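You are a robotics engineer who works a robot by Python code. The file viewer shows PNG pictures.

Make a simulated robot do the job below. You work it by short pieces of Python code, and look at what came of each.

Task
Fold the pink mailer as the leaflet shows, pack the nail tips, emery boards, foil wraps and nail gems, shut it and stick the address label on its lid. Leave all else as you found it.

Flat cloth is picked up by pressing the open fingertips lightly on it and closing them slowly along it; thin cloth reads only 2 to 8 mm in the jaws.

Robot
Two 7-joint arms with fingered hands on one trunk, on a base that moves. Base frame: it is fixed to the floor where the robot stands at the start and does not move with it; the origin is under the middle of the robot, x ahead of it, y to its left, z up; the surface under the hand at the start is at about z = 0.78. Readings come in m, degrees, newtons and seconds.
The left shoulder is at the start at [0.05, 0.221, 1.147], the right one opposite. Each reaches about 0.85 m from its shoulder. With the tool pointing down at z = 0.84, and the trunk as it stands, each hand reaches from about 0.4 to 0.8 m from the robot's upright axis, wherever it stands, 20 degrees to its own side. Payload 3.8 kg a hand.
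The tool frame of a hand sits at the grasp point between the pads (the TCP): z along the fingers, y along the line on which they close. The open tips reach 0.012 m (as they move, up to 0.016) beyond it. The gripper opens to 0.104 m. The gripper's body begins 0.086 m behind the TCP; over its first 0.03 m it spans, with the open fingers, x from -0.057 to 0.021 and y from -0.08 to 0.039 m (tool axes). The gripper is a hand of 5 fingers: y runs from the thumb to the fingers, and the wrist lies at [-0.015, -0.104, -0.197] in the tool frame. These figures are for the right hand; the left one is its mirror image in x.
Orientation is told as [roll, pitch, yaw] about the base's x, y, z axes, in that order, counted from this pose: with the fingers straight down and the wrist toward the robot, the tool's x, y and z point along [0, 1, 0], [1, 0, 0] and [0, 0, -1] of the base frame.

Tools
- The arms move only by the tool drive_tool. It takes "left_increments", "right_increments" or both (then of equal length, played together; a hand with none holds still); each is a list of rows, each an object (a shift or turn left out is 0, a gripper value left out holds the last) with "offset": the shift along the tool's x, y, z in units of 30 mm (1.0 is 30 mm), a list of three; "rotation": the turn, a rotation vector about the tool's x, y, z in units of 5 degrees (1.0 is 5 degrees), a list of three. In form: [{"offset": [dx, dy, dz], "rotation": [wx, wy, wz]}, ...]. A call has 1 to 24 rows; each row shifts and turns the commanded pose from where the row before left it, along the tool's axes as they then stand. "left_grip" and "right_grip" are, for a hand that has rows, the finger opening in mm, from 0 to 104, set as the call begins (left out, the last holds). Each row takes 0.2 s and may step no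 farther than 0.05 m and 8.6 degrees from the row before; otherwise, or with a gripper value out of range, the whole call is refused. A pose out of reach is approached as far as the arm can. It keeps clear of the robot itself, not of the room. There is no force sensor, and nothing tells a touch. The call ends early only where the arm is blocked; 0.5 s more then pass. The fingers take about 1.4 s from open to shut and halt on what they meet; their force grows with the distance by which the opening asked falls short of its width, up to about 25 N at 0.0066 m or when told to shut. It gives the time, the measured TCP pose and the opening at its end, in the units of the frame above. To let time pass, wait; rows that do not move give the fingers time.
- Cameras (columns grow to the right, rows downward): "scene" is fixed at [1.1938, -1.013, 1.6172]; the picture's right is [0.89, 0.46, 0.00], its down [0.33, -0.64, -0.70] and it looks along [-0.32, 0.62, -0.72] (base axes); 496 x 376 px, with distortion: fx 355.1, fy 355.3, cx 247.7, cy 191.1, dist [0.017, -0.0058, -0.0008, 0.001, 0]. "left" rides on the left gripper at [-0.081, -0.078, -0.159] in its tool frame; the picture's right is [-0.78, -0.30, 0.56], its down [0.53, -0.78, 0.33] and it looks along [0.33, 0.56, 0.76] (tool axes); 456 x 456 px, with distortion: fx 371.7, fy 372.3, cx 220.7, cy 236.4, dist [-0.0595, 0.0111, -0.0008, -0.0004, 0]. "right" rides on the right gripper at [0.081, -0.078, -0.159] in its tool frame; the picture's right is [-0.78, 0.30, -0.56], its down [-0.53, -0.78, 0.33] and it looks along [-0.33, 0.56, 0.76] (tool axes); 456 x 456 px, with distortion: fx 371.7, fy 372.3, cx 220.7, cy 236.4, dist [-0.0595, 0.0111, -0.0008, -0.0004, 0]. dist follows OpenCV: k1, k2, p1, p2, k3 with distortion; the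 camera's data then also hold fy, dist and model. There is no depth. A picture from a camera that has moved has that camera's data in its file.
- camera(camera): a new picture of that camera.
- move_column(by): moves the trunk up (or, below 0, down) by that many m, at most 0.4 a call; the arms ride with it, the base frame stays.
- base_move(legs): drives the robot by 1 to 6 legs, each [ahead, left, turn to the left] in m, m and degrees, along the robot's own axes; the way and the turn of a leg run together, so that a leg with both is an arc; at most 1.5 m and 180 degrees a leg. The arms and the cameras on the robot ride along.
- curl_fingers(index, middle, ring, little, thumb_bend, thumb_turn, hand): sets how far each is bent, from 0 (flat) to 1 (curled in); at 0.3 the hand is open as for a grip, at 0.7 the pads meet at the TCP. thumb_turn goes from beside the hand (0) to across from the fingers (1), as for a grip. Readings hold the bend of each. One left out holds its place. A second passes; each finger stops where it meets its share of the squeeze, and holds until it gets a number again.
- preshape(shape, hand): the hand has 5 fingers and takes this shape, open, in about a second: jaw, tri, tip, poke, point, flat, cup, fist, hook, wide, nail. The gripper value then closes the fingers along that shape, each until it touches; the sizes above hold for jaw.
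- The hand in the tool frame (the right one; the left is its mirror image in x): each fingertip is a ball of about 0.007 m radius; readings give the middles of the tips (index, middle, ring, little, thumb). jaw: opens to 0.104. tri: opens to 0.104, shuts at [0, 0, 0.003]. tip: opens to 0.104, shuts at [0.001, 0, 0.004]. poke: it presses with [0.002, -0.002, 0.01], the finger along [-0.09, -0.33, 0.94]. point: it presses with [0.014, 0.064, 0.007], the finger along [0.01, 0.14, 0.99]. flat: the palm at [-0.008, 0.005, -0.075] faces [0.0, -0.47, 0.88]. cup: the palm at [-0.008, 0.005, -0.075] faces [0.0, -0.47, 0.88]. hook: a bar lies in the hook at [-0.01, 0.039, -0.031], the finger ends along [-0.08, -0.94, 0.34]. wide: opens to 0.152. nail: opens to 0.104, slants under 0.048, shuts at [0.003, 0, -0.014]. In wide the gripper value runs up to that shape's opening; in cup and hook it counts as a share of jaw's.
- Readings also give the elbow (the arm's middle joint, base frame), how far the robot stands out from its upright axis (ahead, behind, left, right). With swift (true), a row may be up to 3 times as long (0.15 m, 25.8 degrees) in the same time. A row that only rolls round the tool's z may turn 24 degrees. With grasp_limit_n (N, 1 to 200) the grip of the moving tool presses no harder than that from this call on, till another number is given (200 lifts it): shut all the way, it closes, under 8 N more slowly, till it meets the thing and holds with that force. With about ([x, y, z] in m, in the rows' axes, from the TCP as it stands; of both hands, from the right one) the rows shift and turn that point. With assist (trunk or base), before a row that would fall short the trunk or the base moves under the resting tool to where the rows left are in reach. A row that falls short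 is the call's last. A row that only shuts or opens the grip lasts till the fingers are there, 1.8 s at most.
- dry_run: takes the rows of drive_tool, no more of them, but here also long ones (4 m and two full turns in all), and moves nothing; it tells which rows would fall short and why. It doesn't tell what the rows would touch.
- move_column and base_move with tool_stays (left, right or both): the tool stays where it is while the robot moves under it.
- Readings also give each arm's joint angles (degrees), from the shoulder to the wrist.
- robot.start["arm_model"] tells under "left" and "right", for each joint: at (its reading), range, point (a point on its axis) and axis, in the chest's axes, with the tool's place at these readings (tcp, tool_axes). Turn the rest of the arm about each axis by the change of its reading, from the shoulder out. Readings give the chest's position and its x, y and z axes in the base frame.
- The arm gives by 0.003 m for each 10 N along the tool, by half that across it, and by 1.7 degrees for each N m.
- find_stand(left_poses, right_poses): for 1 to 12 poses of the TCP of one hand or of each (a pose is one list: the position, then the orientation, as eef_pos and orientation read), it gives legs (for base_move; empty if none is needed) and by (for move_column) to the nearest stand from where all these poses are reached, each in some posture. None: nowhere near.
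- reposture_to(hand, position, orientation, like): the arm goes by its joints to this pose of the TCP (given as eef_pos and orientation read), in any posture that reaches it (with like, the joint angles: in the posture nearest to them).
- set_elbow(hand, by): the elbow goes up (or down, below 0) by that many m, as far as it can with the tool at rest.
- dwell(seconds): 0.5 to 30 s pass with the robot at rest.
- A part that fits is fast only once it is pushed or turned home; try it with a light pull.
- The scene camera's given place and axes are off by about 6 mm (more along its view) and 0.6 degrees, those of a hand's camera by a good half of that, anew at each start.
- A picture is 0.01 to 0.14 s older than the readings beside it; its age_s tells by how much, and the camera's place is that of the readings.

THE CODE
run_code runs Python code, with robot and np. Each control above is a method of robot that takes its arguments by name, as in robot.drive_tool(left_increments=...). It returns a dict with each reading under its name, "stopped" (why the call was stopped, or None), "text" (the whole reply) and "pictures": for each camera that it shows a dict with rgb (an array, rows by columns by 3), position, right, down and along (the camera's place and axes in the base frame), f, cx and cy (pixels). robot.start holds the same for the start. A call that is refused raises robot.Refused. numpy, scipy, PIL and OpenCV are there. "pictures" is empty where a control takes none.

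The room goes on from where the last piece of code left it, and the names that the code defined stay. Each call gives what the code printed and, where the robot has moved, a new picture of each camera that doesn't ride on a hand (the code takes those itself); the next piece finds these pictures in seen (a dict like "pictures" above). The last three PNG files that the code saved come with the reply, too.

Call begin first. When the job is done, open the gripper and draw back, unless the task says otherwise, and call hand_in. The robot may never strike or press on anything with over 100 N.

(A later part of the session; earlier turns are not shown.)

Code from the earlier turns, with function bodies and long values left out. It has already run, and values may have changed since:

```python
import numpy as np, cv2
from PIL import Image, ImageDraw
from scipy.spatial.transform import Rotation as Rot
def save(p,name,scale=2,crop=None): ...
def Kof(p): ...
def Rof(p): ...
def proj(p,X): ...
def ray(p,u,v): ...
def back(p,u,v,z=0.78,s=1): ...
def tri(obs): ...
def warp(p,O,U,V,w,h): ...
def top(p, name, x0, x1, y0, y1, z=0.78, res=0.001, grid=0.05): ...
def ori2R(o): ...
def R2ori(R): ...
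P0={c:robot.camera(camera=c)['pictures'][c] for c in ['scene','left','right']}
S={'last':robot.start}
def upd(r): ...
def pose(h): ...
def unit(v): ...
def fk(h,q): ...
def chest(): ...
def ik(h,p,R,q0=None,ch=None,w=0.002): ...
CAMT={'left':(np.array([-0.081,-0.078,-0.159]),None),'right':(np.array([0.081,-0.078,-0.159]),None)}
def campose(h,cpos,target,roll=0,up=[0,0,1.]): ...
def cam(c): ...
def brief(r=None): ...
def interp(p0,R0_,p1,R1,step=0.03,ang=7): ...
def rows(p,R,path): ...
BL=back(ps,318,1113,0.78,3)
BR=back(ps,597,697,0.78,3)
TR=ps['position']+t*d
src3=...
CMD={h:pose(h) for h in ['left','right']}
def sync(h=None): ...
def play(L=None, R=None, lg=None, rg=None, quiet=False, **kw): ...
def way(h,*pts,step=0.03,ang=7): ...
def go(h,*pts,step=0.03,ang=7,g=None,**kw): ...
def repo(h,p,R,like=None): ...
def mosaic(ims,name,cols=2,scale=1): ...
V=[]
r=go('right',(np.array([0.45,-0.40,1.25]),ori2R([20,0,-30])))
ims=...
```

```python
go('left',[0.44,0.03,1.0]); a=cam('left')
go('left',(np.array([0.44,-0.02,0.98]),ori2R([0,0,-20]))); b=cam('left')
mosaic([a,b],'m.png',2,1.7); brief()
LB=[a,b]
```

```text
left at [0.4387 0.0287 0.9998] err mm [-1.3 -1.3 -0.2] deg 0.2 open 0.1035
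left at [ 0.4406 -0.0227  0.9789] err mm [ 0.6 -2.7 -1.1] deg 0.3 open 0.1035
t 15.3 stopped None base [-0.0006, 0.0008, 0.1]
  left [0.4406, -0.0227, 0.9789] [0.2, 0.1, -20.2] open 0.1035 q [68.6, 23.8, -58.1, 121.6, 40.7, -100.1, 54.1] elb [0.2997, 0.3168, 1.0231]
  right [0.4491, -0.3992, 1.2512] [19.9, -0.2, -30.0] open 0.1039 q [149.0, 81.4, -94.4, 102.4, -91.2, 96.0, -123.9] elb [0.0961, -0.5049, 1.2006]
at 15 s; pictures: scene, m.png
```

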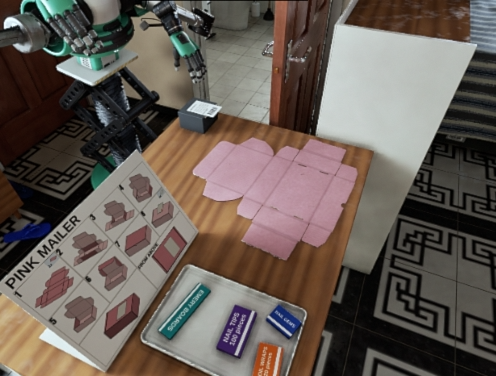

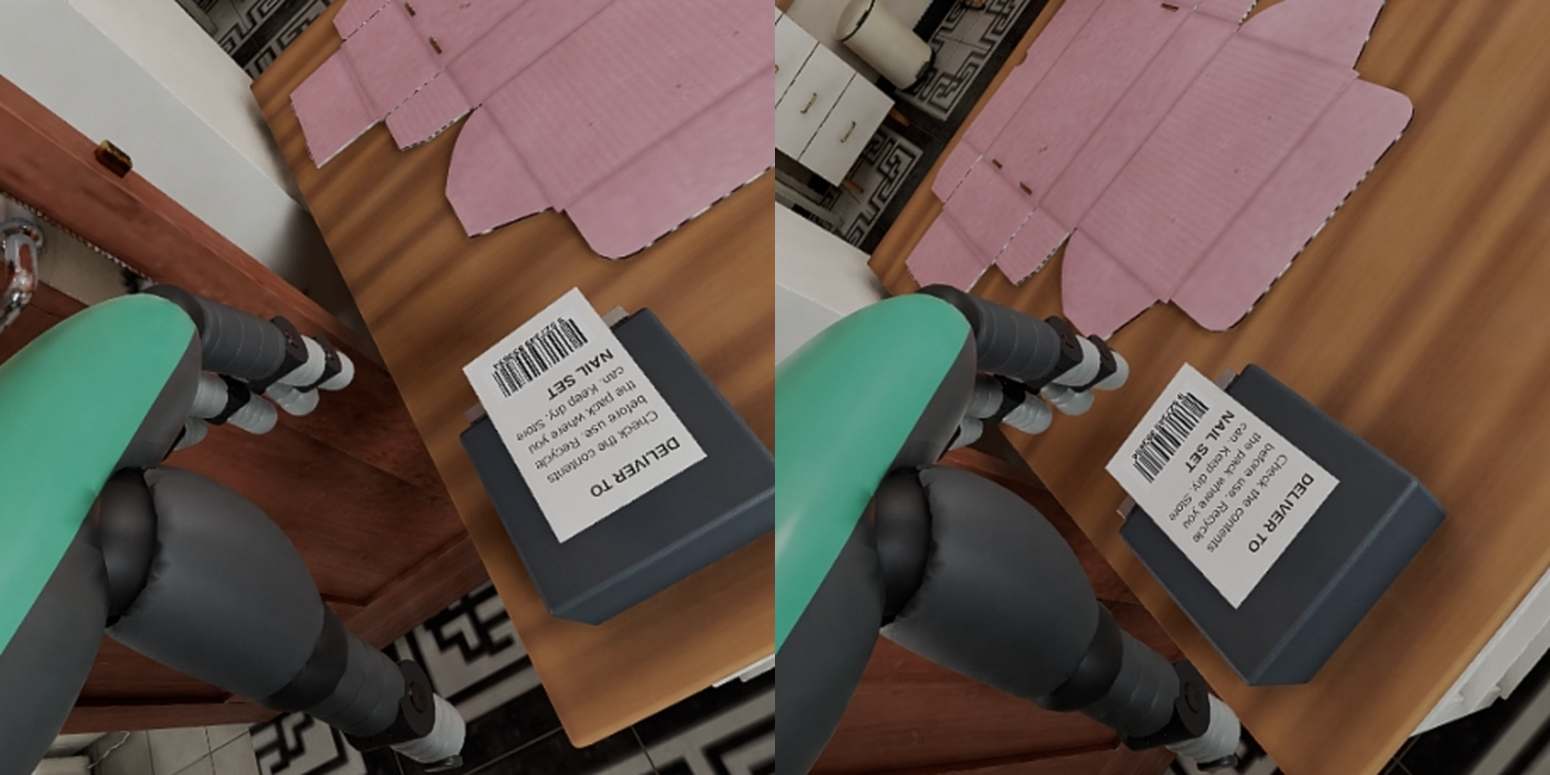

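```python
a,b=LB; s=1.7; W=775
for nm,(u1,v1),(u2,v2),(u3,v3) in [('free right',(577,287),(1187,362),(645,353)),('free left',(462,368),(1106,466),(667,319)),('rear right',(708,455),(1340,481),(559,332)),('rear left',(560,544),(1238,609),(586,301))]:
    print(nm,tri([(a,u1,v1,s),(b,u2-W,v2,s)]),tri([(a,u1,v1,s),(b,u2-W,v2,s),(P0['scene'],u3,v3,3)]))
print('lidflap corner',tri([(a,470,237,s),(b,1102-W,339,s)]))
print('slot',tri([(a,436,45,s),(b,1027-W,188,s)]))
print('table corner',back(a,577,747,0.78,s),back(a,251,85,0.78,s))
```

```text
free right (array([ 0.5548, -0.0579,  0.8763]), [0.0011091080809803007, 0.0011091080809802541]) (array([ 0.5693, -0.0587,  0.8552]), [0.0016443440995437364, 0.00295918198209446, 0.003303665568443942])
free left (array([0.5554, 0.0151, 0.8732]), [0.0014082432324451684, 0.001408243232445089]) (array([0.5607, 0.0156, 0.8625]), [0.0033085068175160064, 0.003480976944226427, 0.006061745105943137])
rear right (array([ 0.448 , -0.0627,  0.8748]), [0.000717815293021906, 0.0007178152930219818]) (array([ 0.4514, -0.0658,  0.8566]), [0.0035514661111037764, 0.005176067019576881, 0.008485818767895923])
rear left (array([0.4473, 0.0119, 0.8668]), [0.0012706438030706283, 0.0012706438030706242]) (array([0.4454, 0.0091, 0.8618]), [0.005400528347821215, 0.005082655313105073, 0.010153041827984398])
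lidflap corner (array([ 0.7113, -0.0192,  0.7881]), [0.004792881079545428, 0.004792881079545535])
slot (array([ 0.8966, -0.0802,  0.8141]), [0.0015737118302972127, 0.0015737118302972984])
table corner [0.3697 0.0741 0.78  ] [1.1533 0.1187 0.78  ]
at 15 s; pictures: none, as the robot has not moved
```

```python
go('left',(np.array([0.42,0.12,1.02]),ori2R([0,0,0])))
r=upd(robot.move_column(by=0.2)); sync(); brief(); print(r['chest position'],r['chest axes'],r['stands out'],r['trunk travel left (down, up)'])
for h,sg in (('left',1),('right',-1)):
    for q0 in ([20,10,-20,110,10,-60,20],[20,10,-20,110,-170,60,-160],[20,10,-20,110,-10,-60,-20],[20,10,20,110,10,-60,20]):
        q,e,a,pts=ik(h,[0.42,0.15*sg,1.2],ori2R([0,-30,0]),q0)
        print(h,np.round(q),round(e,4),round(a,1),pts[3])
```

```text
left at [0.4216 0.1188 1.0194] err mm [ 1.6 -1.2 -0.6] deg 0.5 open 0.1035
t 19.9 stopped None base [-0.0006, 0.0008, 0.1]
  left [0.4212, 0.1192, 1.218] [-0.1, -0.3, -0.1] open 0.1035 q [55.9, 40.7, -43.2, 129.0, 44.5, -107.5, 58.5] elb [0.2131, 0.3964, 1.2409]
  right [0.4481, -0.398, 1.4508] [19.9, -0.1, -30.0] open 0.1039 q [99.4, 74.5, -51.6, 97.2, -101.0, 99.5, -125.8] elb [0.108, -0.4975, 1.3893]
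[-0.0271, -0.0004, 1.3546] [[1.0, 0.0, -0.0038], [0.0, 1.0, 0.0001], [0.0038, -0.0001, 1.0]] [0.514, 0.316, 0.468, 0.563] [-0.425, 0.031]
left [ 16.  26. -24. 142.  -3. -90.  34.] 0.0242 4.1 [0.1095 0.3375 1.1034]
left [  66.   62.  -72.  142. -162.   84. -102.] 0.0242 4.2 [0.1651 0.4645 1.2953]
left [  8.   7. -18. 142. -12. -88.  16.] 0.0242 4.1 [0.0815 0.2495 1.0708]
left [ 13.  21. -22. 142.  -6. -90.  29.] 0.0242 4.1 [0.1015 0.3137 1.0908]
right [ 17.  28. -25. 142.  -2. -90.  36.] 0.024 4.1 [ 0.1129 -0.3467  1.1089]
right [  67.   62.  -73.  142. -162.   84. -102.] 0.024 4.1 [ 0.1658 -0.465   1.2971]
right [  6.  -0. -16. 142. -15. -86.   9.] 0.024 4.1 [ 0.0704 -0.2115  1.0671]
right [ 12.  19. -21. 142.  -7. -89.  27.] 0.024 4.1 [ 0.0986 -0.3042  1.0865]
at 20 s; pictures: scene
```

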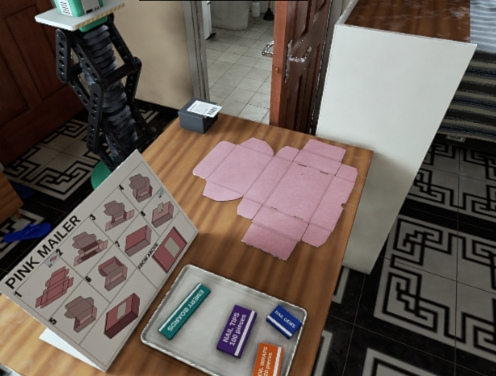

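```python
for h,sg in (('left',1),('right',-1)):
    p=[0.46,0.17*sg,1.19]; R=ori2R([0,-30,0])
    q,e,a,pts=ik(h,p,R,[15,8,-15,130,0,-80,15]); print(q,e,a)
    try: repo(h,p,R,q)
    except robot.Refused as ex: print(ex)
brief(); print(S['last']['stands out'])
a=cam('left'); b=cam('right'); mosaic([a,b],'m.png',2,1.5)
```

```text
[  4.2271  11.5583 -10.6645 141.03    -4.429  -77.5846  16.0376] 1.979012357594424e-06 0.000672451719550351
[  4.4537  11.5081 -10.7729 140.5256  -4.4881 -77.3335  16.0921] 1.9235329044119958e-06 0.0006712788779482656
t 26.7 stopped None base [-0.0006, 0.0008, 0.1]
  left [0.4598, 0.1698, 1.1906] [0.0, -29.7, 0.2] open 0.1036 q [29.8, 58.3, -38.6, 140.7, 8.9, -76.1, 63.3] elb [0.1162, 0.4593, 1.2202]
  right [0.4593, -0.1712, 1.1891] [0.3, -30.0, 0.1] open 0.104 q [28.6, 58.4, -37.6, 140.6, 8.8, -75.0, 63.1] elb [0.1134, -0.4571, 1.2174]
[0.522, 0.316, 0.532, 0.533]
at 27 s; pictures: scene, m.png
```

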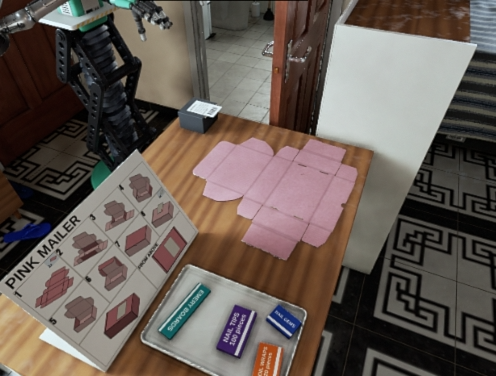

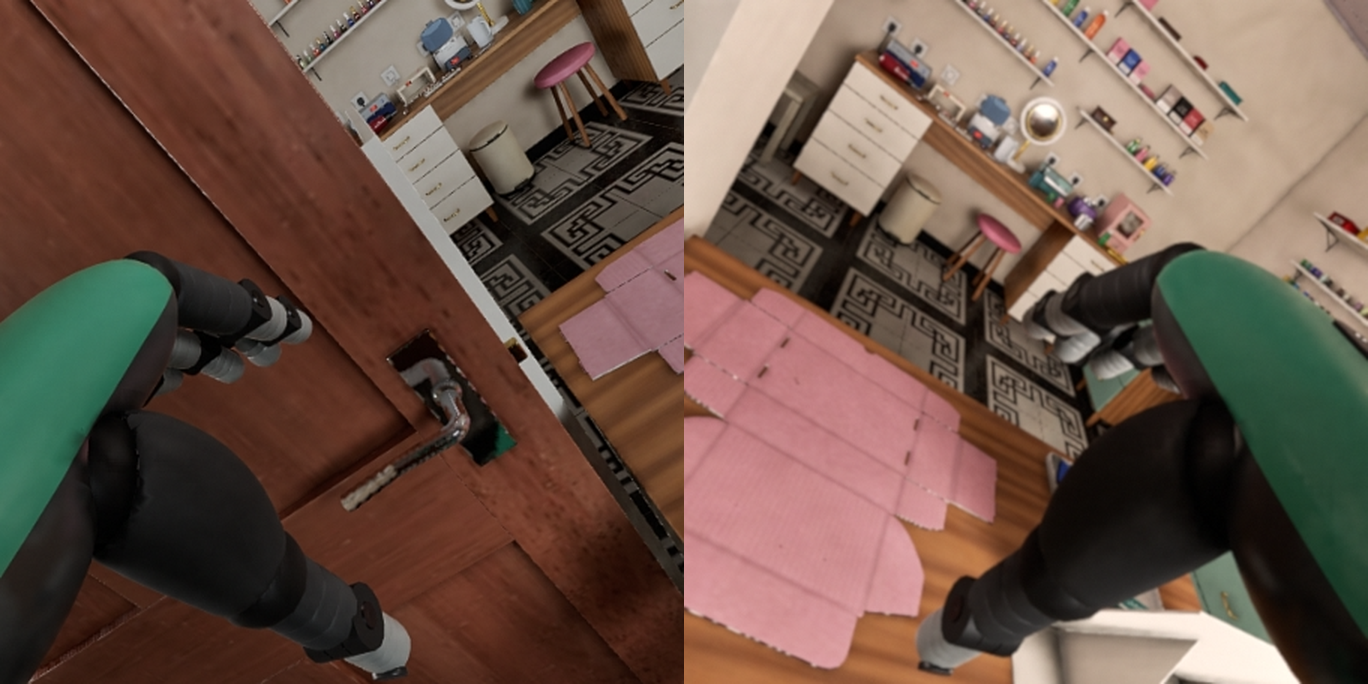

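```python
go('left',[0.52,0.17,1.19]); 
r=upd(robot.set_elbow(hand='left',by=-0.2)); sync(); print(r['stands out'],r['left_joint angles'])
go('right',(np.array([0.35,-0.45,1.2]),ori2R([0,-10,-50]))); a=cam('right')
go('right',(np.array([0.2,-0.6,1.2]),ori2R([0,-10,-95]))); b=cam('right'); brief()
mosaic([a,b,top(a,None,-1.2,1.2,-2.4,0.0,z=0,res=0.0053,grid=0.5),top(b,None,-1.2,1.2,-2.4,0.0,z=0,res=0.0053,grid=0.5)],'m.png',2,1.3)
```

```text
left at [0.5206 0.1704 1.1898] err mm [ 0.6  0.4 -0.2] deg 0.1 open 0.1036
[0.583, 0.316, 0.329, 0.534] [14.1, 11.0, -11.0, 128.2, -2.4, -74.2, 16.0]
right at [ 0.4415 -0.2273  1.1912] err mm [ 91.5 222.7  -8.8] deg 42.0 open 0.104
right at [ 0.437  -0.2638  1.1919] err mm [237.  336.2  -8.1] deg 77.8 open 0.104
t 31.4 stopped None base [-0.0006, 0.0008, 0.1]
  left [0.5204, 0.1706, 1.1903] [0.1, -30.2, 0.0] open 0.1036 q [14.1, 11.1, -11.1, 128.2, -2.4, -74.2, 16.1] elb [0.1084, 0.2722, 1.083]
  right [0.437, -0.2638, 1.1919] [4.0, -25.0, -19.7] open 0.104 q [21.1, 72.7, -26.0, 143.8, 17.2, -82.5, 77.9] elb [0.0713, -0.497, 1.272]
at 31 s; pictures: scene, m.png
```

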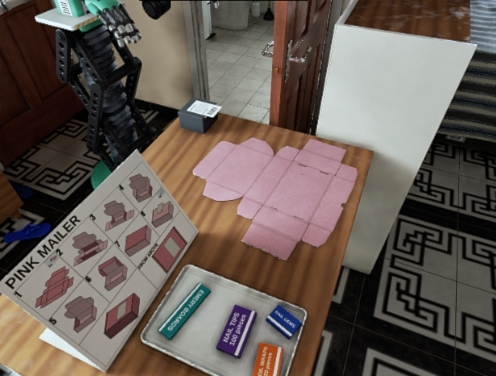

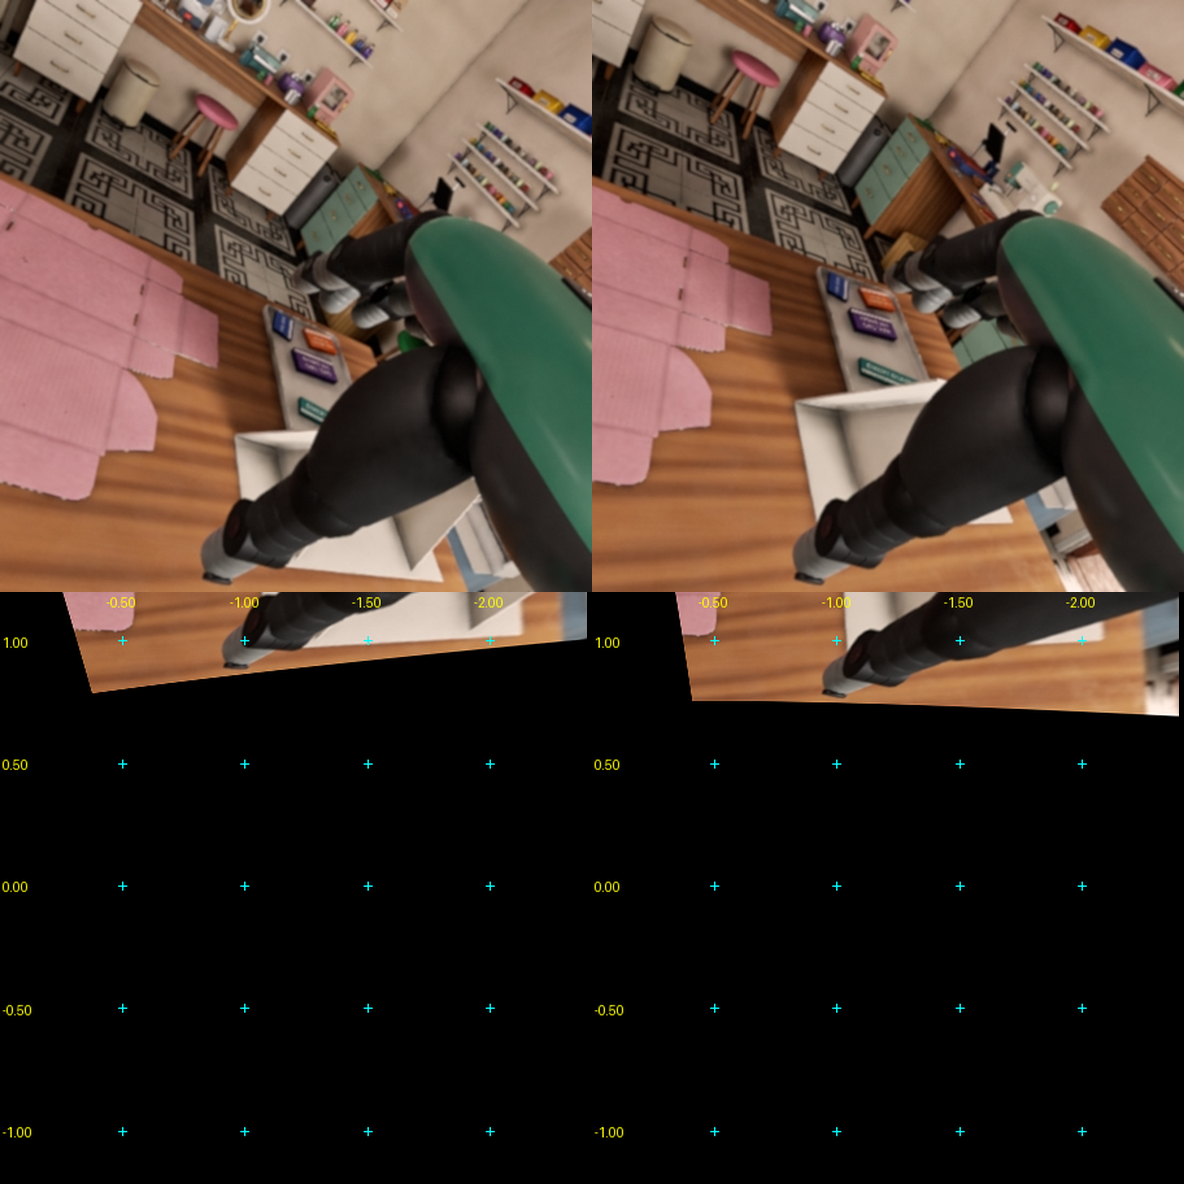

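```python
sync()
w=way('right',(np.array([0.2,-0.6,1.2]),ori2R([0,-10,-95])))
print(robot.dry_run(right_increments=rows(*CMD['right'],w))['text'])
r=go('right',(np.array([0.2,-0.6,1.2]),ori2R([0,-10,-95]))); print([l for l in r['text'].split('\n') if not l.startswith(('left_','right_'))]); print([k for k in r.keys()])
sync()
r=go('right',(np.array([0.52,-0.35,1.2]),ori2R([0,-10,-25])),(np.array([0.42,-0.6,1.2]),ori2R([0,-5,-50]))); a=cam('right')
r=go('right',(np.array([0.2,-0.72,1.2]),ori2R([0,0,-85]))); b=cam('right'); brief()
mosaic([a,b,top(a,None,-1.2,1.2,-2.4,0.0,z=0,res=0.0053,grid=0.5),top(b,None,-1.2,1.2,-2.4,0.0,z=0,res=0.0053,grid=0.5)],'m.png',2,1.1)
```

```text
right hand would fall short: row 1, 2, 3, 4 (row 1: joint 4 at its end (1 is at the shoulder); short by 0.026 m and 5.0 degrees; another posture of the arm reaches the last pose; with assist the robot looks for a place from which the rows are in reach)
right fingertips at the last pose, as now bent (base frame): [[0.203, -0.659, 1.208], [0.186, -0.658, 1.207], [0.169, -0.657, 1.212], [0.154, -0.649, 1.23], [0.207, -0.543, 1.188]]
right at [ 0.4378 -0.2678  1.1922] err mm [237.8 332.2  -7.8] deg 77.3 open 0.104
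['time_s: 32.1', 'right hand out of reach, approached as far as the arm can: row 1 (row 1: joint 4 at its end (1 is at the shoulder); short by 0.026 m and 5.0 degrees)', "right joints allow a turn about the tool's z of: [30.0, -360.0]", 'trunk travel left (down, up): [-0.425, 0.031]', 'robot x, y, heading: [-0.0006, 0.0008, 0.1]', 'stands out: [0.583, 0.316, 0.329, 0.57]', 'chest position: [-0.0298, 0.0002, 1.3546]', 'chest axes: [[1.0, 0.0, -0.0037], [0.0, 1.0, 0.0], [0.0037, 0.0, 1.0]]']
['stopped', 'text', 'time_s', 'left_eef_pos', 'left_orientation', 'left_opening', 'left_shape', 'left_bend', 'left_fingertips', 'left_joint angles', 'left_elbow', 'right_eef_pos', 'right_orientation', 'right_opening', 'right_shape', 'right_bend', 'right_fingertips', 'right_joint angles', 'right_elbow', 'right hand out of reach, approached as far as the arm can', "right joints allow a turn about the tool's z of", 'trunk travel left (down, up)', 'robot x, y, heading', 'stands out', 'chest position', 'chest axes', 'pictures']
right at [ 0.4197 -0.5993  1.1999] err mm [-0.3  0.7 -0.1] deg 0.1 open 0.104
right at [ 0.1968 -0.7192  1.2008] err mm [-3.2  0.8  0.8] deg 0.4 open 0.104
t 37.6 stopped None base [-0.0006, 0.0008, 0.1]
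  left [0.5214, 0.1693, 1.1901] [0.1, -30.2, 0.0] open 0.1036 q [14.0, 11.1, -11.0, 128.2, -2.4, -74.0, 16.1] elb [0.1063, 0.2717, 1.0817]
  right [0.1968, -0.7192, 1.2008] [-0.4, 0.0, -85.2] open 0.104 q [37.1, 133.8, -64.0, 104.1, 81.2, -53.0, 78.1] elb [-0.0883, -0.4497, 1.5089]
at 38 s; pictures: scene, m.png
```

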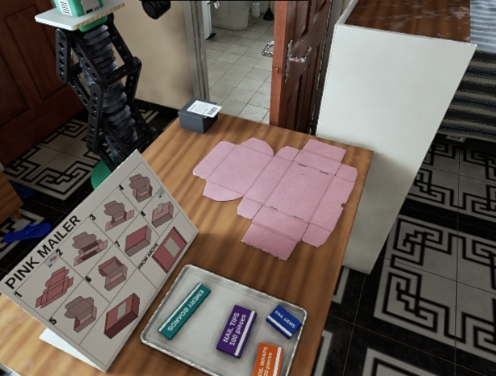

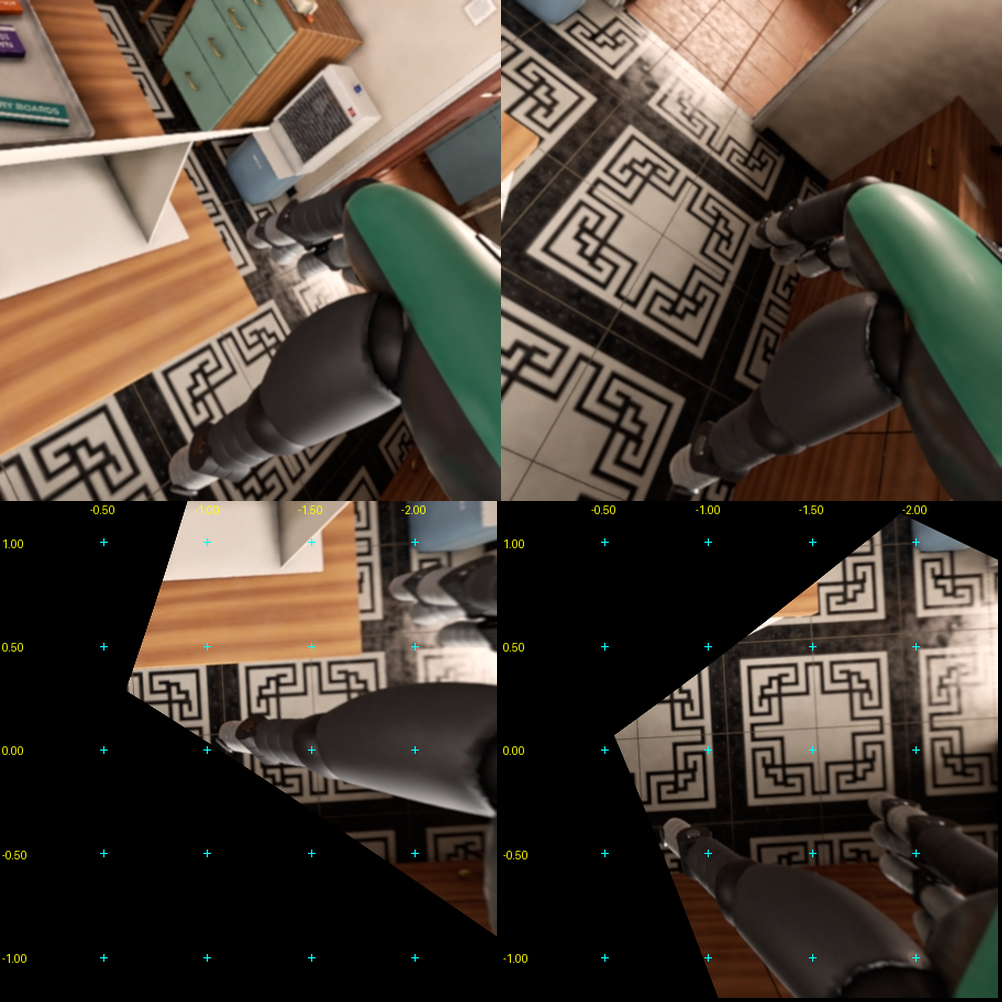

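```python
src3=src3.replace("""        if r['stopped']:
            print('STOPPED:',r['stopped']); sync(); return r
""","""        odd=[l for l in r['text'].split('\\n') if ('out of reach' in l or 'short' in l or 'block' in l or 'assist' in l or 'backed' in l)]
        if odd: print('NOTE:',odd)
        if r['stopped'] or any('out of reach' in l for l in odd):
            print('STOPPED:',r['stopped']); S['fail']=True
            for h in paths:
                if paths[h]: sync(h); print(h,pose(h)[0],R2ori(pose(h)[1]))
            if S.get('strict',True): raise RuntimeError('move fell short')
            return r
""")
open('h3.py','w').write(src3); exec(src3)
print(back(a,258,307,0.78,1.1), back(V[1],933-684,306,0.78,1.5))
go('right',(np.array([0.42,-0.6,1.2]),ori2R([0,-5,-50])),(np.array([0.54,-0.35,1.2]),ori2R([0,-20,-20])),(np.array([0.52,-0.17,1.19]),ori2R([0,-30,0])))
r=upd(robot.set_elbow(hand='right',by=-0.4)); sync(); print(r['stands out'],r['right_joint angles'])
```

```text
[ 0.4435 -1.0105  0.78  ] [ 1.2079 -0.9686  0.78  ]
right at [ 0.5228 -0.1686  1.1916] err mm [2.8 1.4 1.6] deg 0.4 open 0.104
[0.584, 0.316, 0.33, 0.295] [12.6, 1.3, -7.2, 128.1, -5.1, -73.3, 6.5]
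at 45 s; pictures: scene
```

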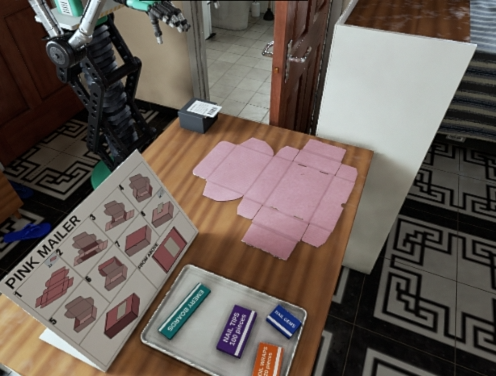

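```python
def base(): return np.array(S['last']['robot x, y, heading'])
def bmove(x,y,hd,**kw):
    b=base(); t=np.radians(b[2]); d=np.array([x-b[0],y-b[1]])
    dh=(hd-b[2]+180)%360-180
    # way along the robot's own axes; with a turn the leg is an arc
    a=np.array([np.cos(t)*d[0]+np.sin(t)*d[1],-np.sin(t)*d[0]+np.cos(t)*d[1]])
    legs=[]
    if np.linalg.norm(a)>0.002: legs.append([float(a[0]),float(a[1]),0.])
    if abs(dh)>0.2: legs.append([0.,0.,float(dh)])
    r=upd(robot.base_move(legs=legs,**kw)); sync()
    print('base',r['robot x, y, heading'],r['stopped'],[l for l in r['text'].split('\n') if 'bump' in l or 'short' in l]); return r
bmove(0.01,-0.75,0.1); bmove(0.04,-1.46,2)
a=cam('left'); b=cam('right'); mosaic([a,b],'m.png',2,1.2)
```

```text
base [0.0065, -0.7479, -0.7] None []
base [0.0426, -1.4565, 2.2] None []
at 55 s; pictures: scene, m.png
```

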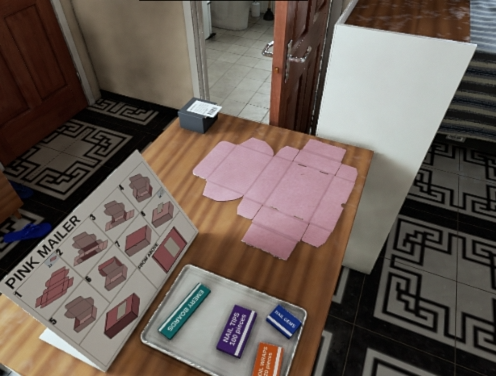

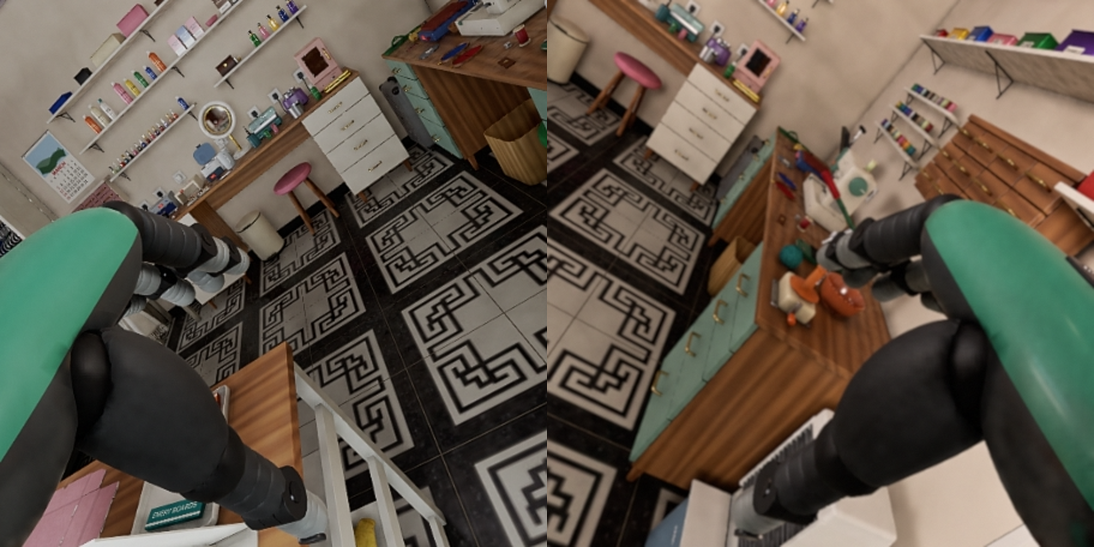

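```python
print('table foot',back(a,445,527,0,1.2),'top corner',back(a,290,342,0.78,1.2),'desk foot',back(b,632-547,478,0,1.2),'desk top',back(b,757-547,322,0.76,1.2),'cooler',back(b,693-547,480,0.35,1.2))
```

```text
table foot [ 1.1423 -0.9372  0.    ] top corner [ 1.2047 -0.9644  0.78  ] desk foot [ 1.3253 -1.8498  0.    ] desk top [ 1.2778 -1.7967  0.76  ] cooler [ 1.1459 -1.9098  0.35  ]
at 55 s; pictures: none, as the robot has not moved
```

```python
bmove(0.3,-1.41,2.5); bmove(0.95,-1.385,2.5); bmove(1.7,-1.35,2.5)
bmove(1.95,-0.9,2.5); bmove(1.95,-0.9,120)
a=cam('left'); b=cam('right'); mosaic([a,b],'m.png',2,1.2)
```

```text
base [0.299, -1.4113, 2.1] None []
base [0.9469, -1.3832, 3.1] None []
base [1.7064, -1.3493, 3.1] None []
base [1.9486, -0.8994, 2.4] None []
base [1.9494, -0.898, 119.1] None []
at 79 s; pictures: scene, m.png
```

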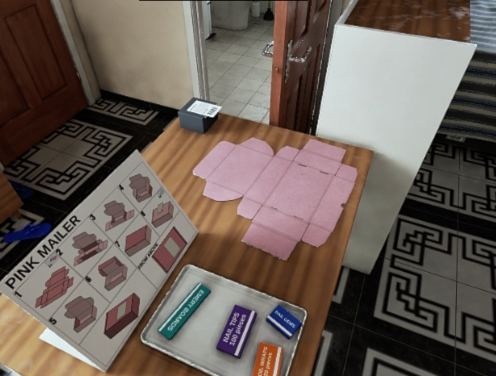

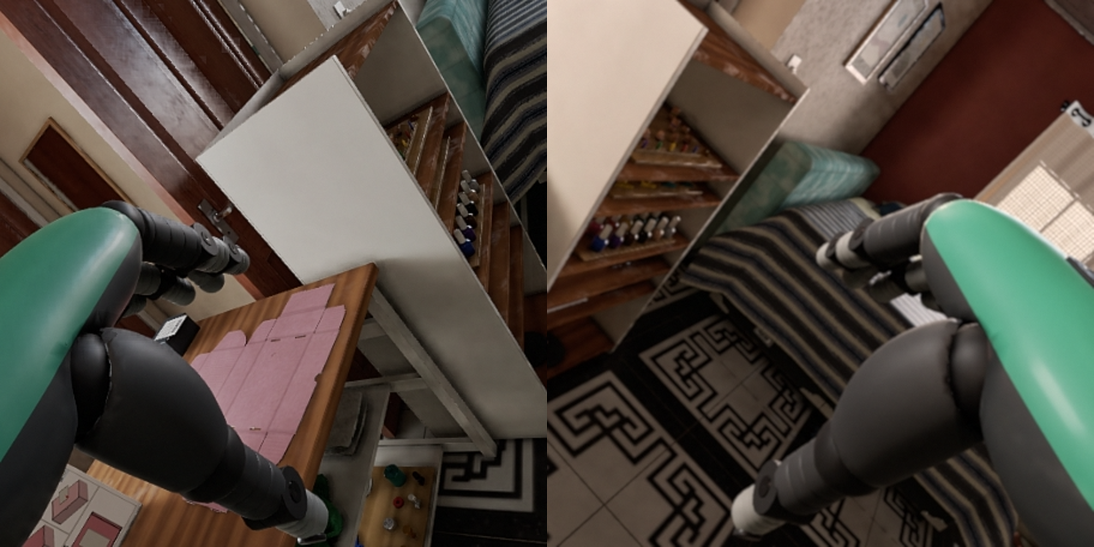

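```python
src4=r'''
TH=182.9; OW=np.array([1.170,-0.20,0]); RW=Rot.from_euler('z',TH,degrees=True).as_matrix()
def toW(p): return RW.T@(np.array(p,float)-OW)
def toB(p): return RW@np.array(p,float)+OW
def picW(p):
    if p.get('W'): return p
    p=dict(p); p['position']=toW(p['position'])
    for k in ('right','down','along'): p[k]=RW.T@np.array(p[k])
    p['W']=True; return p
def upd(r):
    r=dict(r)
    if 'left_eef_pos' in r and not r.get('W'):
        for h in ('left','right'):
            r[h+'_eef_pos']=toW(r[h+'_eef_pos']); r[h+'_elbow']=toW(r[h+'_elbow'])
            r[h+'_orientation']=R2ori(RW.T@ori2R(r[h+'_orientation']))
        r['chest position']=toW(r['chest position']); r['chest axes']=(RW.T@np.array(r['chest axes']).T).T
        b=r['robot x, y, heading']; w=toW([b[0],b[1],0]); r['robot x, y, heading']=np.array([w[0],w[1],(b[2]-TH+180)%360-180])
        r['W']=True; S['last']=r
    if r.get('pictures'): r['pictures']={k:picW(v) for k,v in r['pictures'].items()}
    return r
def repo(h,p,R,like=None):
    a=dict(hand=h,position=[float(x) for x in toB(p)],orientation=[float(x) for x in R2ori(RW@R)])
    if like is not None: a['like']=[float(x) for x in like]
    r=upd(robot.reposture_to(**a)); sync(h)
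    if r['stopped']: print('STOPPED',r['stopped'])
    return r
def brief(r=None):
    r=r or S['last']
    print('t',r['time_s'],'stopped',r.get('stopped'),'base',np.round(r['robot x, y, heading'],3),'chest',np.round(r['chest position'],3))
    for h in ['left','right']:
        print(' ',h,r[h+'_eef_pos'],np.round(r[h+'_orientation'],1),'open',r[h+'_opening'],'q',r[h+'_joint angles'],'elb',np.round(r[h+'_elbow'],3))
def base(): return np.array(S['last']['robot x, y, heading'])
def bmove(x,y,hd,**kw):
    b=base(); t=np.radians(b[2]); d=np.array([x-b[0],y-b[1]])
    dh=(hd-b[2]+180)%360-180
    a=np.array([np.cos(t)*d[0]+np.sin(t)*d[1],-np.sin(t)*d[0]+np.cos(t)*d[1]])
    legs=[]
    if np.linalg.norm(a)>0.002: legs.append([float(a[0]),float(a[1]),0.])
    if abs(dh)>0.2: legs.append([0.,0.,float(dh)])
    r=upd(robot.base_move(legs=legs,**kw)); sync()
    print('base',r['robot x, y, heading'],r['stopped'],[l for l in r['text'].split('\n') if 'bump' in l or 'short' in l]); return r
def col(by,**kw):
    r=upd(robot.move_column(by=by,**kw)); sync(); print('chest',r['chest position'],r['trunk travel left (down, up)'],r['stopped']); return r
def shape(h,s):
    return upd(robot.preshape(shape=s,hand=h))
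def curl(h,**k):
    return upd(robot.curl_fingers(hand=h,**k))
def tips(h):
    p,R=pose(h); return p+np.array(S['last'][h+'_fingertips'])@R.T
'''
open('h4.py','w').write(src4); exec(src4)
cam('scene'); sync(); brief()
bmove(-0.65,0.45,0)
bmove(-0.55,0.45,0)
brief()
for roll in (-30,0,30):
    p,R=campose('left',[0.08,0.52,1.15],[0.47,0.52,0.92],roll); print(roll,p,R2ori(R),ik('left',p,R)[:3])
    p,R=campose('right',[0.08,0.52,1.15],[0.47,0.52,0.92],roll); print(roll,p,R2ori(R),ik('right',p,R)[:3])
```

```text
t 79.3 stopped None base [  1.949  -0.898 119.1  ] chest [ 1.963 -0.925  1.356]
  left [1.5431, -0.5296, 1.189] [  0.  -30.3 119.4] open 0.1036 q [13.9, 11.2, -11.0, 128.2, -2.4, -74.0, 16.1] elb [ 1.66  -0.937  1.084]
  right [1.8395, -0.3624, 1.1933] [ -0.2 -30.4 119.8] open 0.104 q [12.6, 1.5, -7.4, 128.1, -5.3, -73.4, 6.7] elb [ 2.097 -0.7    1.076]
Traceback (most recent call last):
  File "code17", line 54, in <module>
    bmove(-0.65,0.45,0)
    ~~~~~^^^^^^^^^^^^^^
Refused: 2.442025144524628 is not a number from -1.5 to 1.5
at 79 s; pictures: none, as the robot has not moved
```

```python
upd(S['last']); sync(); brief()
assert abs(base()[0]+0.74)<0.05
bmove(-0.65,0.45,0)
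bmove(-0.52,0.45,0)
brief()
for roll in (-30,0,30):
    p,R=campose('left',[0.08,0.52,1.15],[0.47,0.52,0.92],roll); print(roll,p,R2ori(R),ik('left',p,R)[:3])
    p,R=campose('right',[0.08,0.52,1.15],[0.47,0.52,0.92],roll); print(roll,p,R2ori(R),ik('right',p,R)[:3])
```

```text
t 79.3 stopped None base [ -0.743   0.737 -63.8  ] chest [-0.756  0.764  1.356]
  left [-0.3559  0.3481  1.189 ] [  0.  -30.3 -63.5] open 0.1036 q [13.9, 11.2, -11.0, 128.2, -2.4, -74.0, 16.1] elb [-0.452  0.761  1.084]
  right [-0.6604  0.1961  1.1933] [ -0.2 -30.4 -63.1] open 0.104 q [12.6, 1.5, -7.4, 128.1, -5.3, -73.4, 6.7] elb [-0.9    0.547  1.076]
base [-0.6466  0.4543  0.3   ] None []
base [-0.5249  0.4498 -0.2   ] None []
t 86.7 stopped None base [-0.525  0.45  -0.2  ] chest [-0.554  0.447  1.355]
  left [-0.0026  0.6155  1.192 ] [  0.1 -30.3  -0.3] open 0.1036 q [14.0, 11.2, -11.0, 128.1, -2.4, -74.0, 16.1] elb [-0.413  0.721  1.082]
  right [-0.0035  0.2757  1.193 ] [ -0.1 -30.6   0. ] open 0.104 q [12.6, 1.5, -7.3, 128.1, -5.3, -73.4, 6.7] elb [-0.418  0.223  1.078]
-30 [0.229  0.5004 1.0267] [-66.4322  -9.7664  40.8496] (array([ 44.9569, -10.7983,   3.3047,  32.3684,  19.3908,   0.1394,  38.0076]), np.float64(5.9719913531668276e-05), np.float64(0.008319844454093204))
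-30 [0.2272 0.5027 1.0272] [ 14.8782 -25.2847   8.4894] (array([ 64.3542, -15.7804, -15.8986,  11.061 ,  16.8009, -11.281 ,   5.0435]), np.float64(0.01709224493880741), np.float64(1.5298988767619601))
0 [0.2261 0.5183 1.0218] [-43.1763 -22.7485  18.7107] (array([ 47.5376,  -1.8862, -11.511 ,  34.9347,  44.5486, -12.4437,   2.4555]), np.float64(8.002154254470362e-05), np.float64(0.01897025269288299))
0 [0.2249 0.5206 1.0233] [ 43.0381 -22.9373 -18.7153] (array([ 60.0004, -16.5773, -24.016 ,  11.4645, -73.4759,  -5.7748, 129.8115]), np.float64(0.01645654202569265), np.float64(0.44699102053263606))
30 [0.2281 0.5366 1.0252] [-15.0584 -25.1162  -8.395 ] (array([ 55.5115,  -3.3605,  -1.6358,  28.4487,  37.472 , -26.4102, -27.8828]), np.float64(9.292227865122082e-05), np.float64(0.01565190639638574))
30 [0.2274 0.5382 1.0277] [ 66.3058  -9.9383 -40.9292] (array([ 55.7341, -19.4376, -23.4016,  14.4535, -88.659 , -17.1934, 170.    ]), np.float64(0.026431152859060215), np.float64(2.581351909005829))
at 87 s; pictures: scene
```

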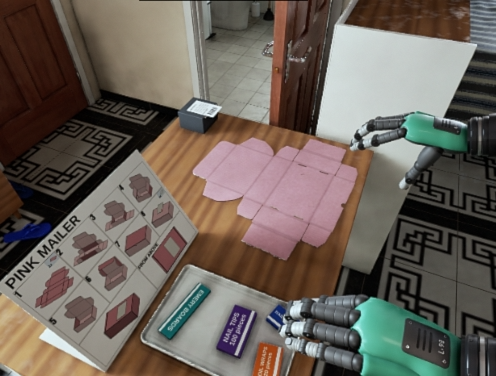

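```python
bmove(-0.43,0.45,0)
shape('left','flat')
LBL,LBR,LTR=toW(BL),toW(BR),toW(TR); print(LBL,LBR,LTR)
p,R=campose('left',[0.10,0.52,1.15],[0.47,0.60,0.86],30)
go('left',(p,R)); a=cam('left')
p,R=campose('left',[0.17,0.42,1.05],[0.43,0.50,0.80],30); print(p)
go('left',(p,R)); b=cam('left')
mosaic([a,b],'m.png',2,1.7)
```

```text
base [-0.4303  0.4488 -0.3   ] None []
[0.4112 0.6993 0.78  ] [0.4152 0.2816 0.78  ] [0.5636 0.283  1.0421]
left at [0.2257 0.5626 1.0051] err mm [ 0.2 -1.5 -3.2] deg 0.4 open 0.0
[0.2787 0.4708 0.8971]
NOTE: ['left hand out of reach, approached as far as the arm can: row 6 (row 6: the arm is stretched; short by 0.024 m and 1.0 degrees)']
STOPPED: None
left [0.2704 0.4836 0.914 ] [-17.  -13.9   8.5]
Traceback (most recent call last):
  File "code19", line 8, in <module>
    go('left',(p,R)); b=cam('left')
    ~~^^^^^^^^^^^^^^
RuntimeError: move fell short
at 94 s; pictures: scene
```

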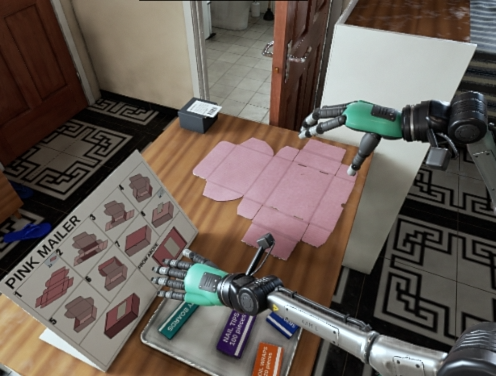

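```python
b=cam('left')
LTL=LTR-(LBR-LBL)
w1=warp(a,LTL,(LBR-LBL)/1260,(LBR-LTR)/900,1260,900); Image.fromarray(w1).save('leaf.png')
w2=warp(b,LTL,(LBR-LBL)/1260,(LBR-LTR)/900,1260,900); Image.fromarray(w2).save('leaf2.png')
LEAF=[a,b]
go('left',(np.array([0.12,0.55,1.08]),ori2R([0,-25,0])))
```

```text
left at [0.1198 0.5482 1.08  ] err mm [-0.2 -1.8  0. ] deg 0.2 open 0.0
at 96 s; pictures: scene, leaf.png, leaf2.png
```

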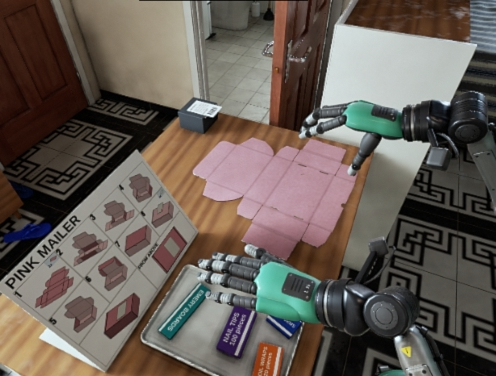

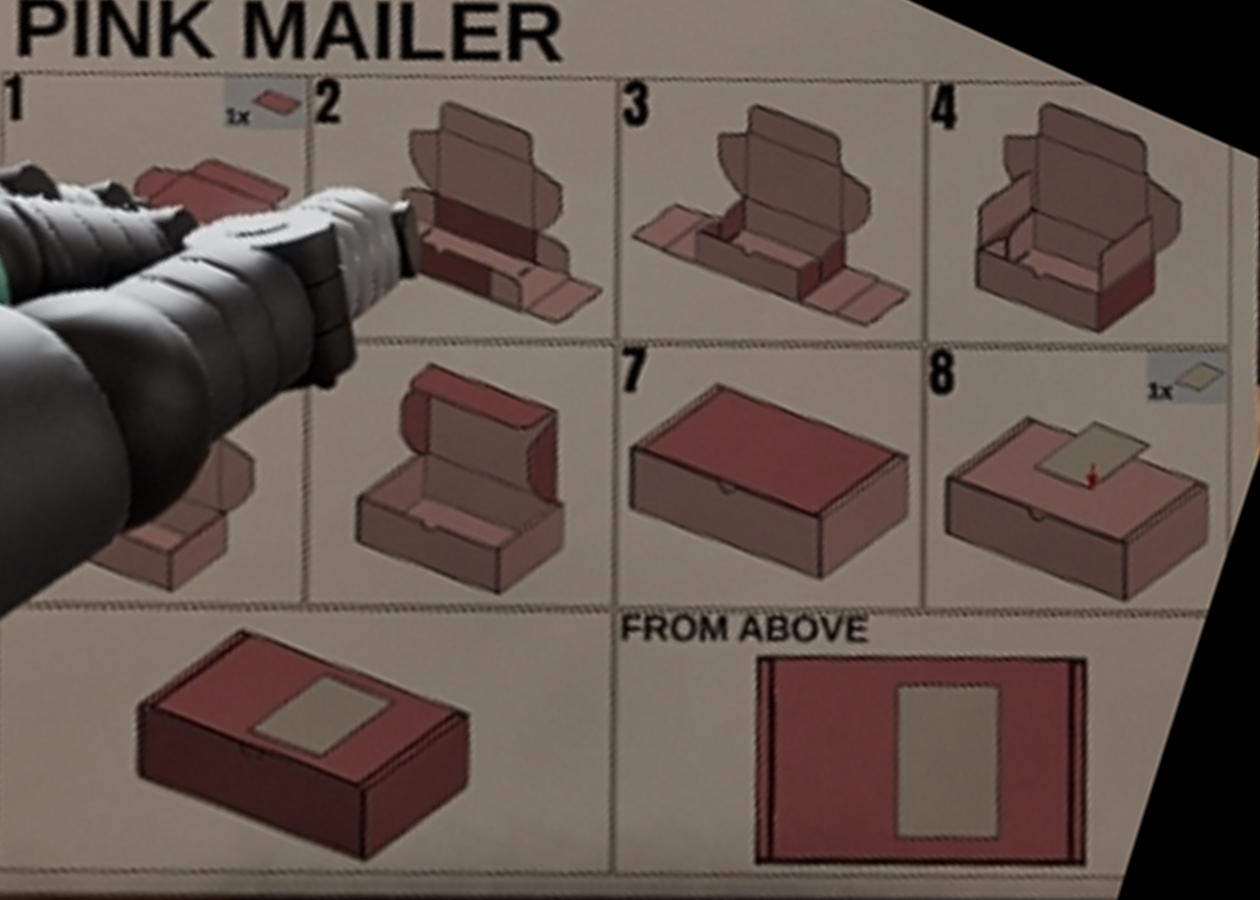

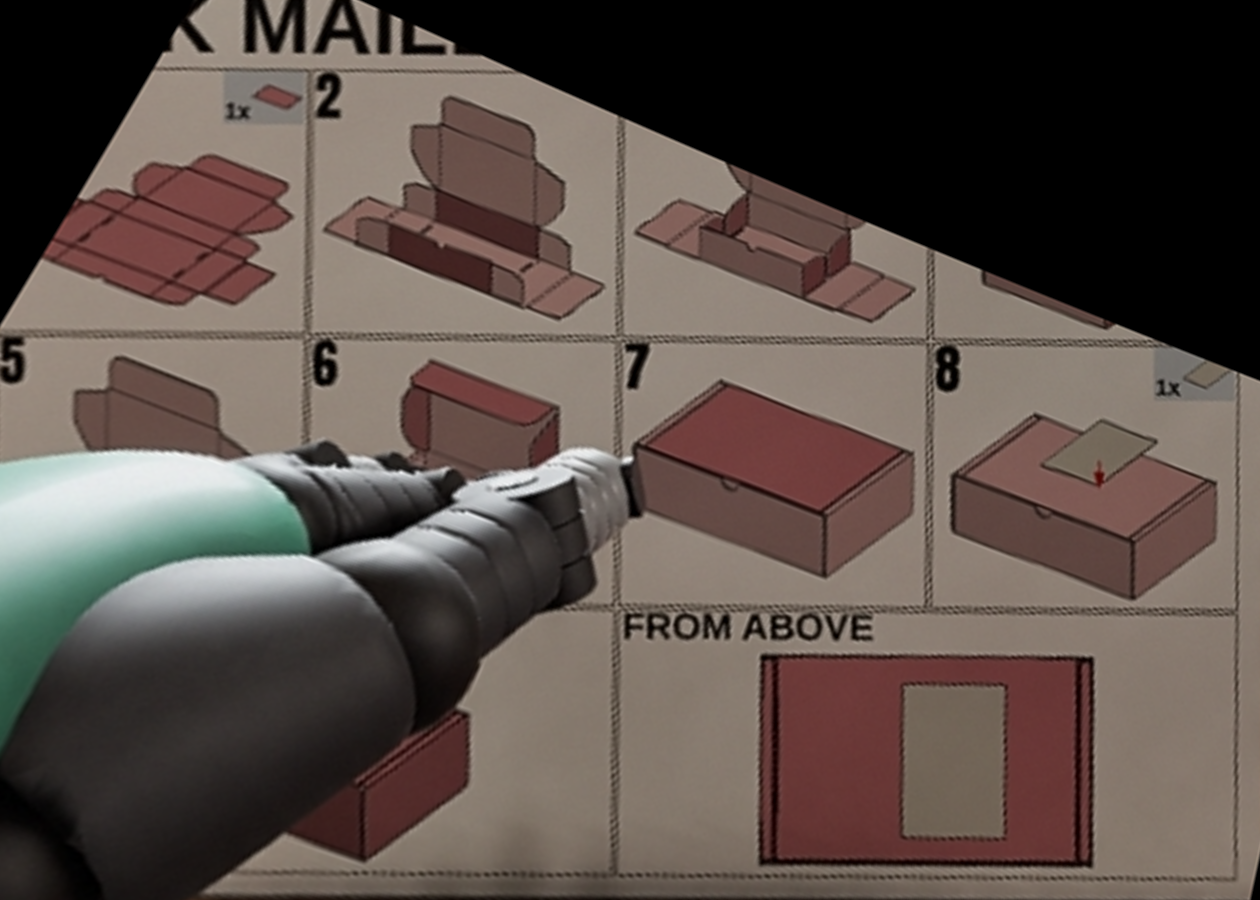

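```python
shape('left','jaw')
go('left',(np.array([0.10,0.62,1.17]),ori2R([0,-25,0])))
bmove(-0.45,0.10,0); brief()
shape('left','fist'); 
out=[]
for cp,tg,roll in [([0.0,0.15,1.25],[0.2,0.12,0.78],20),([0.0,0.10,1.15],[0.12,-0.03,0.78],20)]:
    p,R=campose('left',cp,tg,roll); print(p,R2ori(R),ik('left',p,R)[:3])
```

```text
left at [0.1011 0.6175 1.171 ] err mm [ 1.1 -2.5  1. ] deg 0.4 open 0.1038
base [-0.4508  0.0917  0.2   ] None []
t 102.0 stopped None base [-0.451  0.092  0.2  ] chest [-0.477  0.089  1.355]
  left [0.0815 0.2647 1.1714] [  0.3 -25.    0.4] open 0.1038 q [24.9, 34.1, -24.9, 123.5, 8.6, -75.7, 38.3] elb [-0.311  0.467  1.145]
  right [ 0.0747 -0.0766  1.192 ] [ -0.1 -30.5   0.5] open 0.104 q [12.7, 1.5, -7.3, 128.1, -5.3, -73.4, 6.7] elb [-0.343 -0.135  1.076]
[0.0448 0.1541 1.0609] [-24.1015  10.4963  -7.813 ] (array([ 28.0741,  17.8561, -24.1163, 100.876 ,  37.4081, -84.5388,  33.4448]), np.float64(3.082333620609877e-06), np.float64(0.0019169297143441855))
[0.0426 0.0697 0.9628] [-24.1303   8.2233 -46.5775] (array([ 35.5094,   2.8753, -27.5264,  67.0646,  47.9769, -77.6712, -14.1842]), np.float64(1.4262051709199077e-05), np.float64(0.005640489432983687))
at 104 s; pictures: scene
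```

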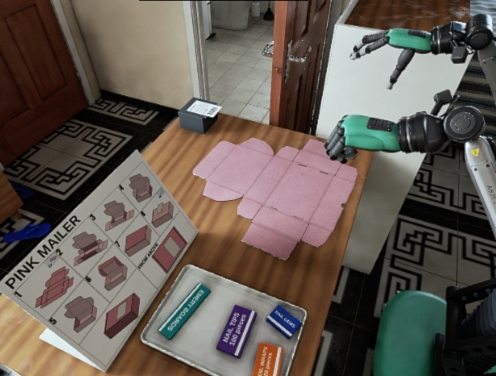

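```python
src5=r'''
def aim(h,cpos,target,roll=0,uv=None):
    uv=uv or ((290,160) if h=='left' else (150,160))
    z=unit(np.array(target)-np.array(cpos)); x=unit(np.cross(z,[0,0,1.])) if abs(z[2])<0.98 else unit(np.cross(z,[1.,0,0])); y=np.cross(z,x)
    d=unit([(uv[0]-220.7)/371.7,(uv[1]-236.4)/372.3,1]); ax=np.cross(d,[0,0,1.]); 
    Q=Rot.from_rotvec(unit(ax)*np.arccos(d[2])).as_matrix()
    Rc=np.array([x,y,z]).T@Rot.from_euler('z',roll,degrees=True).as_matrix()@Q
    R=Rot.from_matrix(Rc@CAMT[h][1].T).as_matrix()
    return np.array(cpos)-R@CAMT[h][0],R
def bestaim(h,cpos,target,uv=None,rolls=range(-60,91,10)):
    best=None
    for roll in rolls:
        p,R=aim(h,cpos,target,roll if h=='left' else -roll,uv)
        q,e,a,pts=ik(h,p,R)
        if e<0.002 and a<0.5:
            c=np.degrees(Rot.from_matrix(R.T@ori2R([0,-10,0])).magnitude())
            if best is None or c<best[0]: best=(c,p,R,q)
    return best
def look(h,cpos,target,uv=None,zmin=0.85):
    b=bestaim(h,cpos,target,uv)
    if b is None: raise RuntimeError('no pose')
    if b[1][2]<zmin: raise RuntimeError('too low %s'%b[1])
    go(h,(b[1],b[2]),quiet=True); return cam(h)
'''
open('h5.py','w').write(src5); exec(src5)
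go('right',[0.0,-0.12,1.22])
BV=[]
for cp,tg in [([-0.02,0.25,1.22],[0.15,0.15,0.78]),([0.1,0.12,1.25],[0.25,0.05,0.78]),([-0.02,0.08,1.18],[0.13,-0.1,0.78])]:
    BV.append(look('left',cp,tg,uv=(270,180))); 
brief()
for i,v in enumerate(BV): save(v,'v%d.png'%i,2.5)
```

```text
NOTE: ['right hand out of reach, approached as far as the arm can: row 4 (row 4: joint 4 at its end (1 is at the shoulder); short by 0.005 m and 0.0 degrees)']
STOPPED: None
right [ 0.0049 -0.1175  1.2205] [ -0.2 -30.5   0.6]
Traceback (most recent call last):
  File "code22", line 27, in <module>
    go('right',[0.0,-0.12,1.22])
    ~~^^^^^^^^^^^^^^^^^^^^^^^^^^
RuntimeError: move fell short
at 105 s; pictures: scene
```

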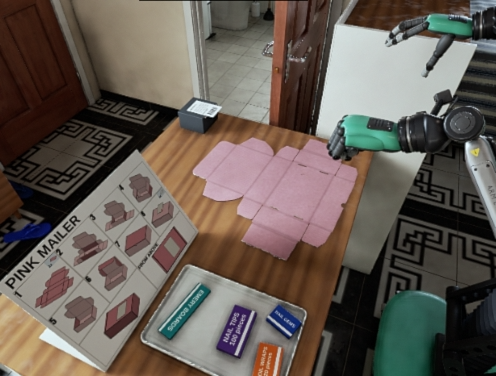

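```python
BV=[]
for cp,tg in [([-0.02,0.25,1.22],[0.15,0.15,0.78]),([0.1,0.14,1.25],[0.25,0.05,0.78]),([-0.02,0.10,1.16],[0.13,-0.1,0.78])]:
    BV.append(look('left',cp,tg,uv=(270,180))); 
brief()
for i,v in enumerate(BV): save(v,'v%d.png'%i,2.5)
```

```text
t 110.3 stopped None base [-0.451  0.092  0.2  ] chest [-0.477  0.092  1.355]
  left [0.0182 0.0724 0.9703] [-31.1  10.3 -23.2] open 0.0956 q [25.8, 13.4, -32.4, 87.1, 46.3, -69.6, 19.2] elb [-0.292  0.366  1.108]
  right [ 0.0041 -0.1174  1.22  ] [ -0.2 -30.5   0.5] open 0.104 q [6.4, 12.5, -1.1, 143.8, 5.2, -82.0, 10.6] elb [-0.373 -0.191  1.072]
at 110 s; pictures: scene, v0.png, v1.png, v2.png
```

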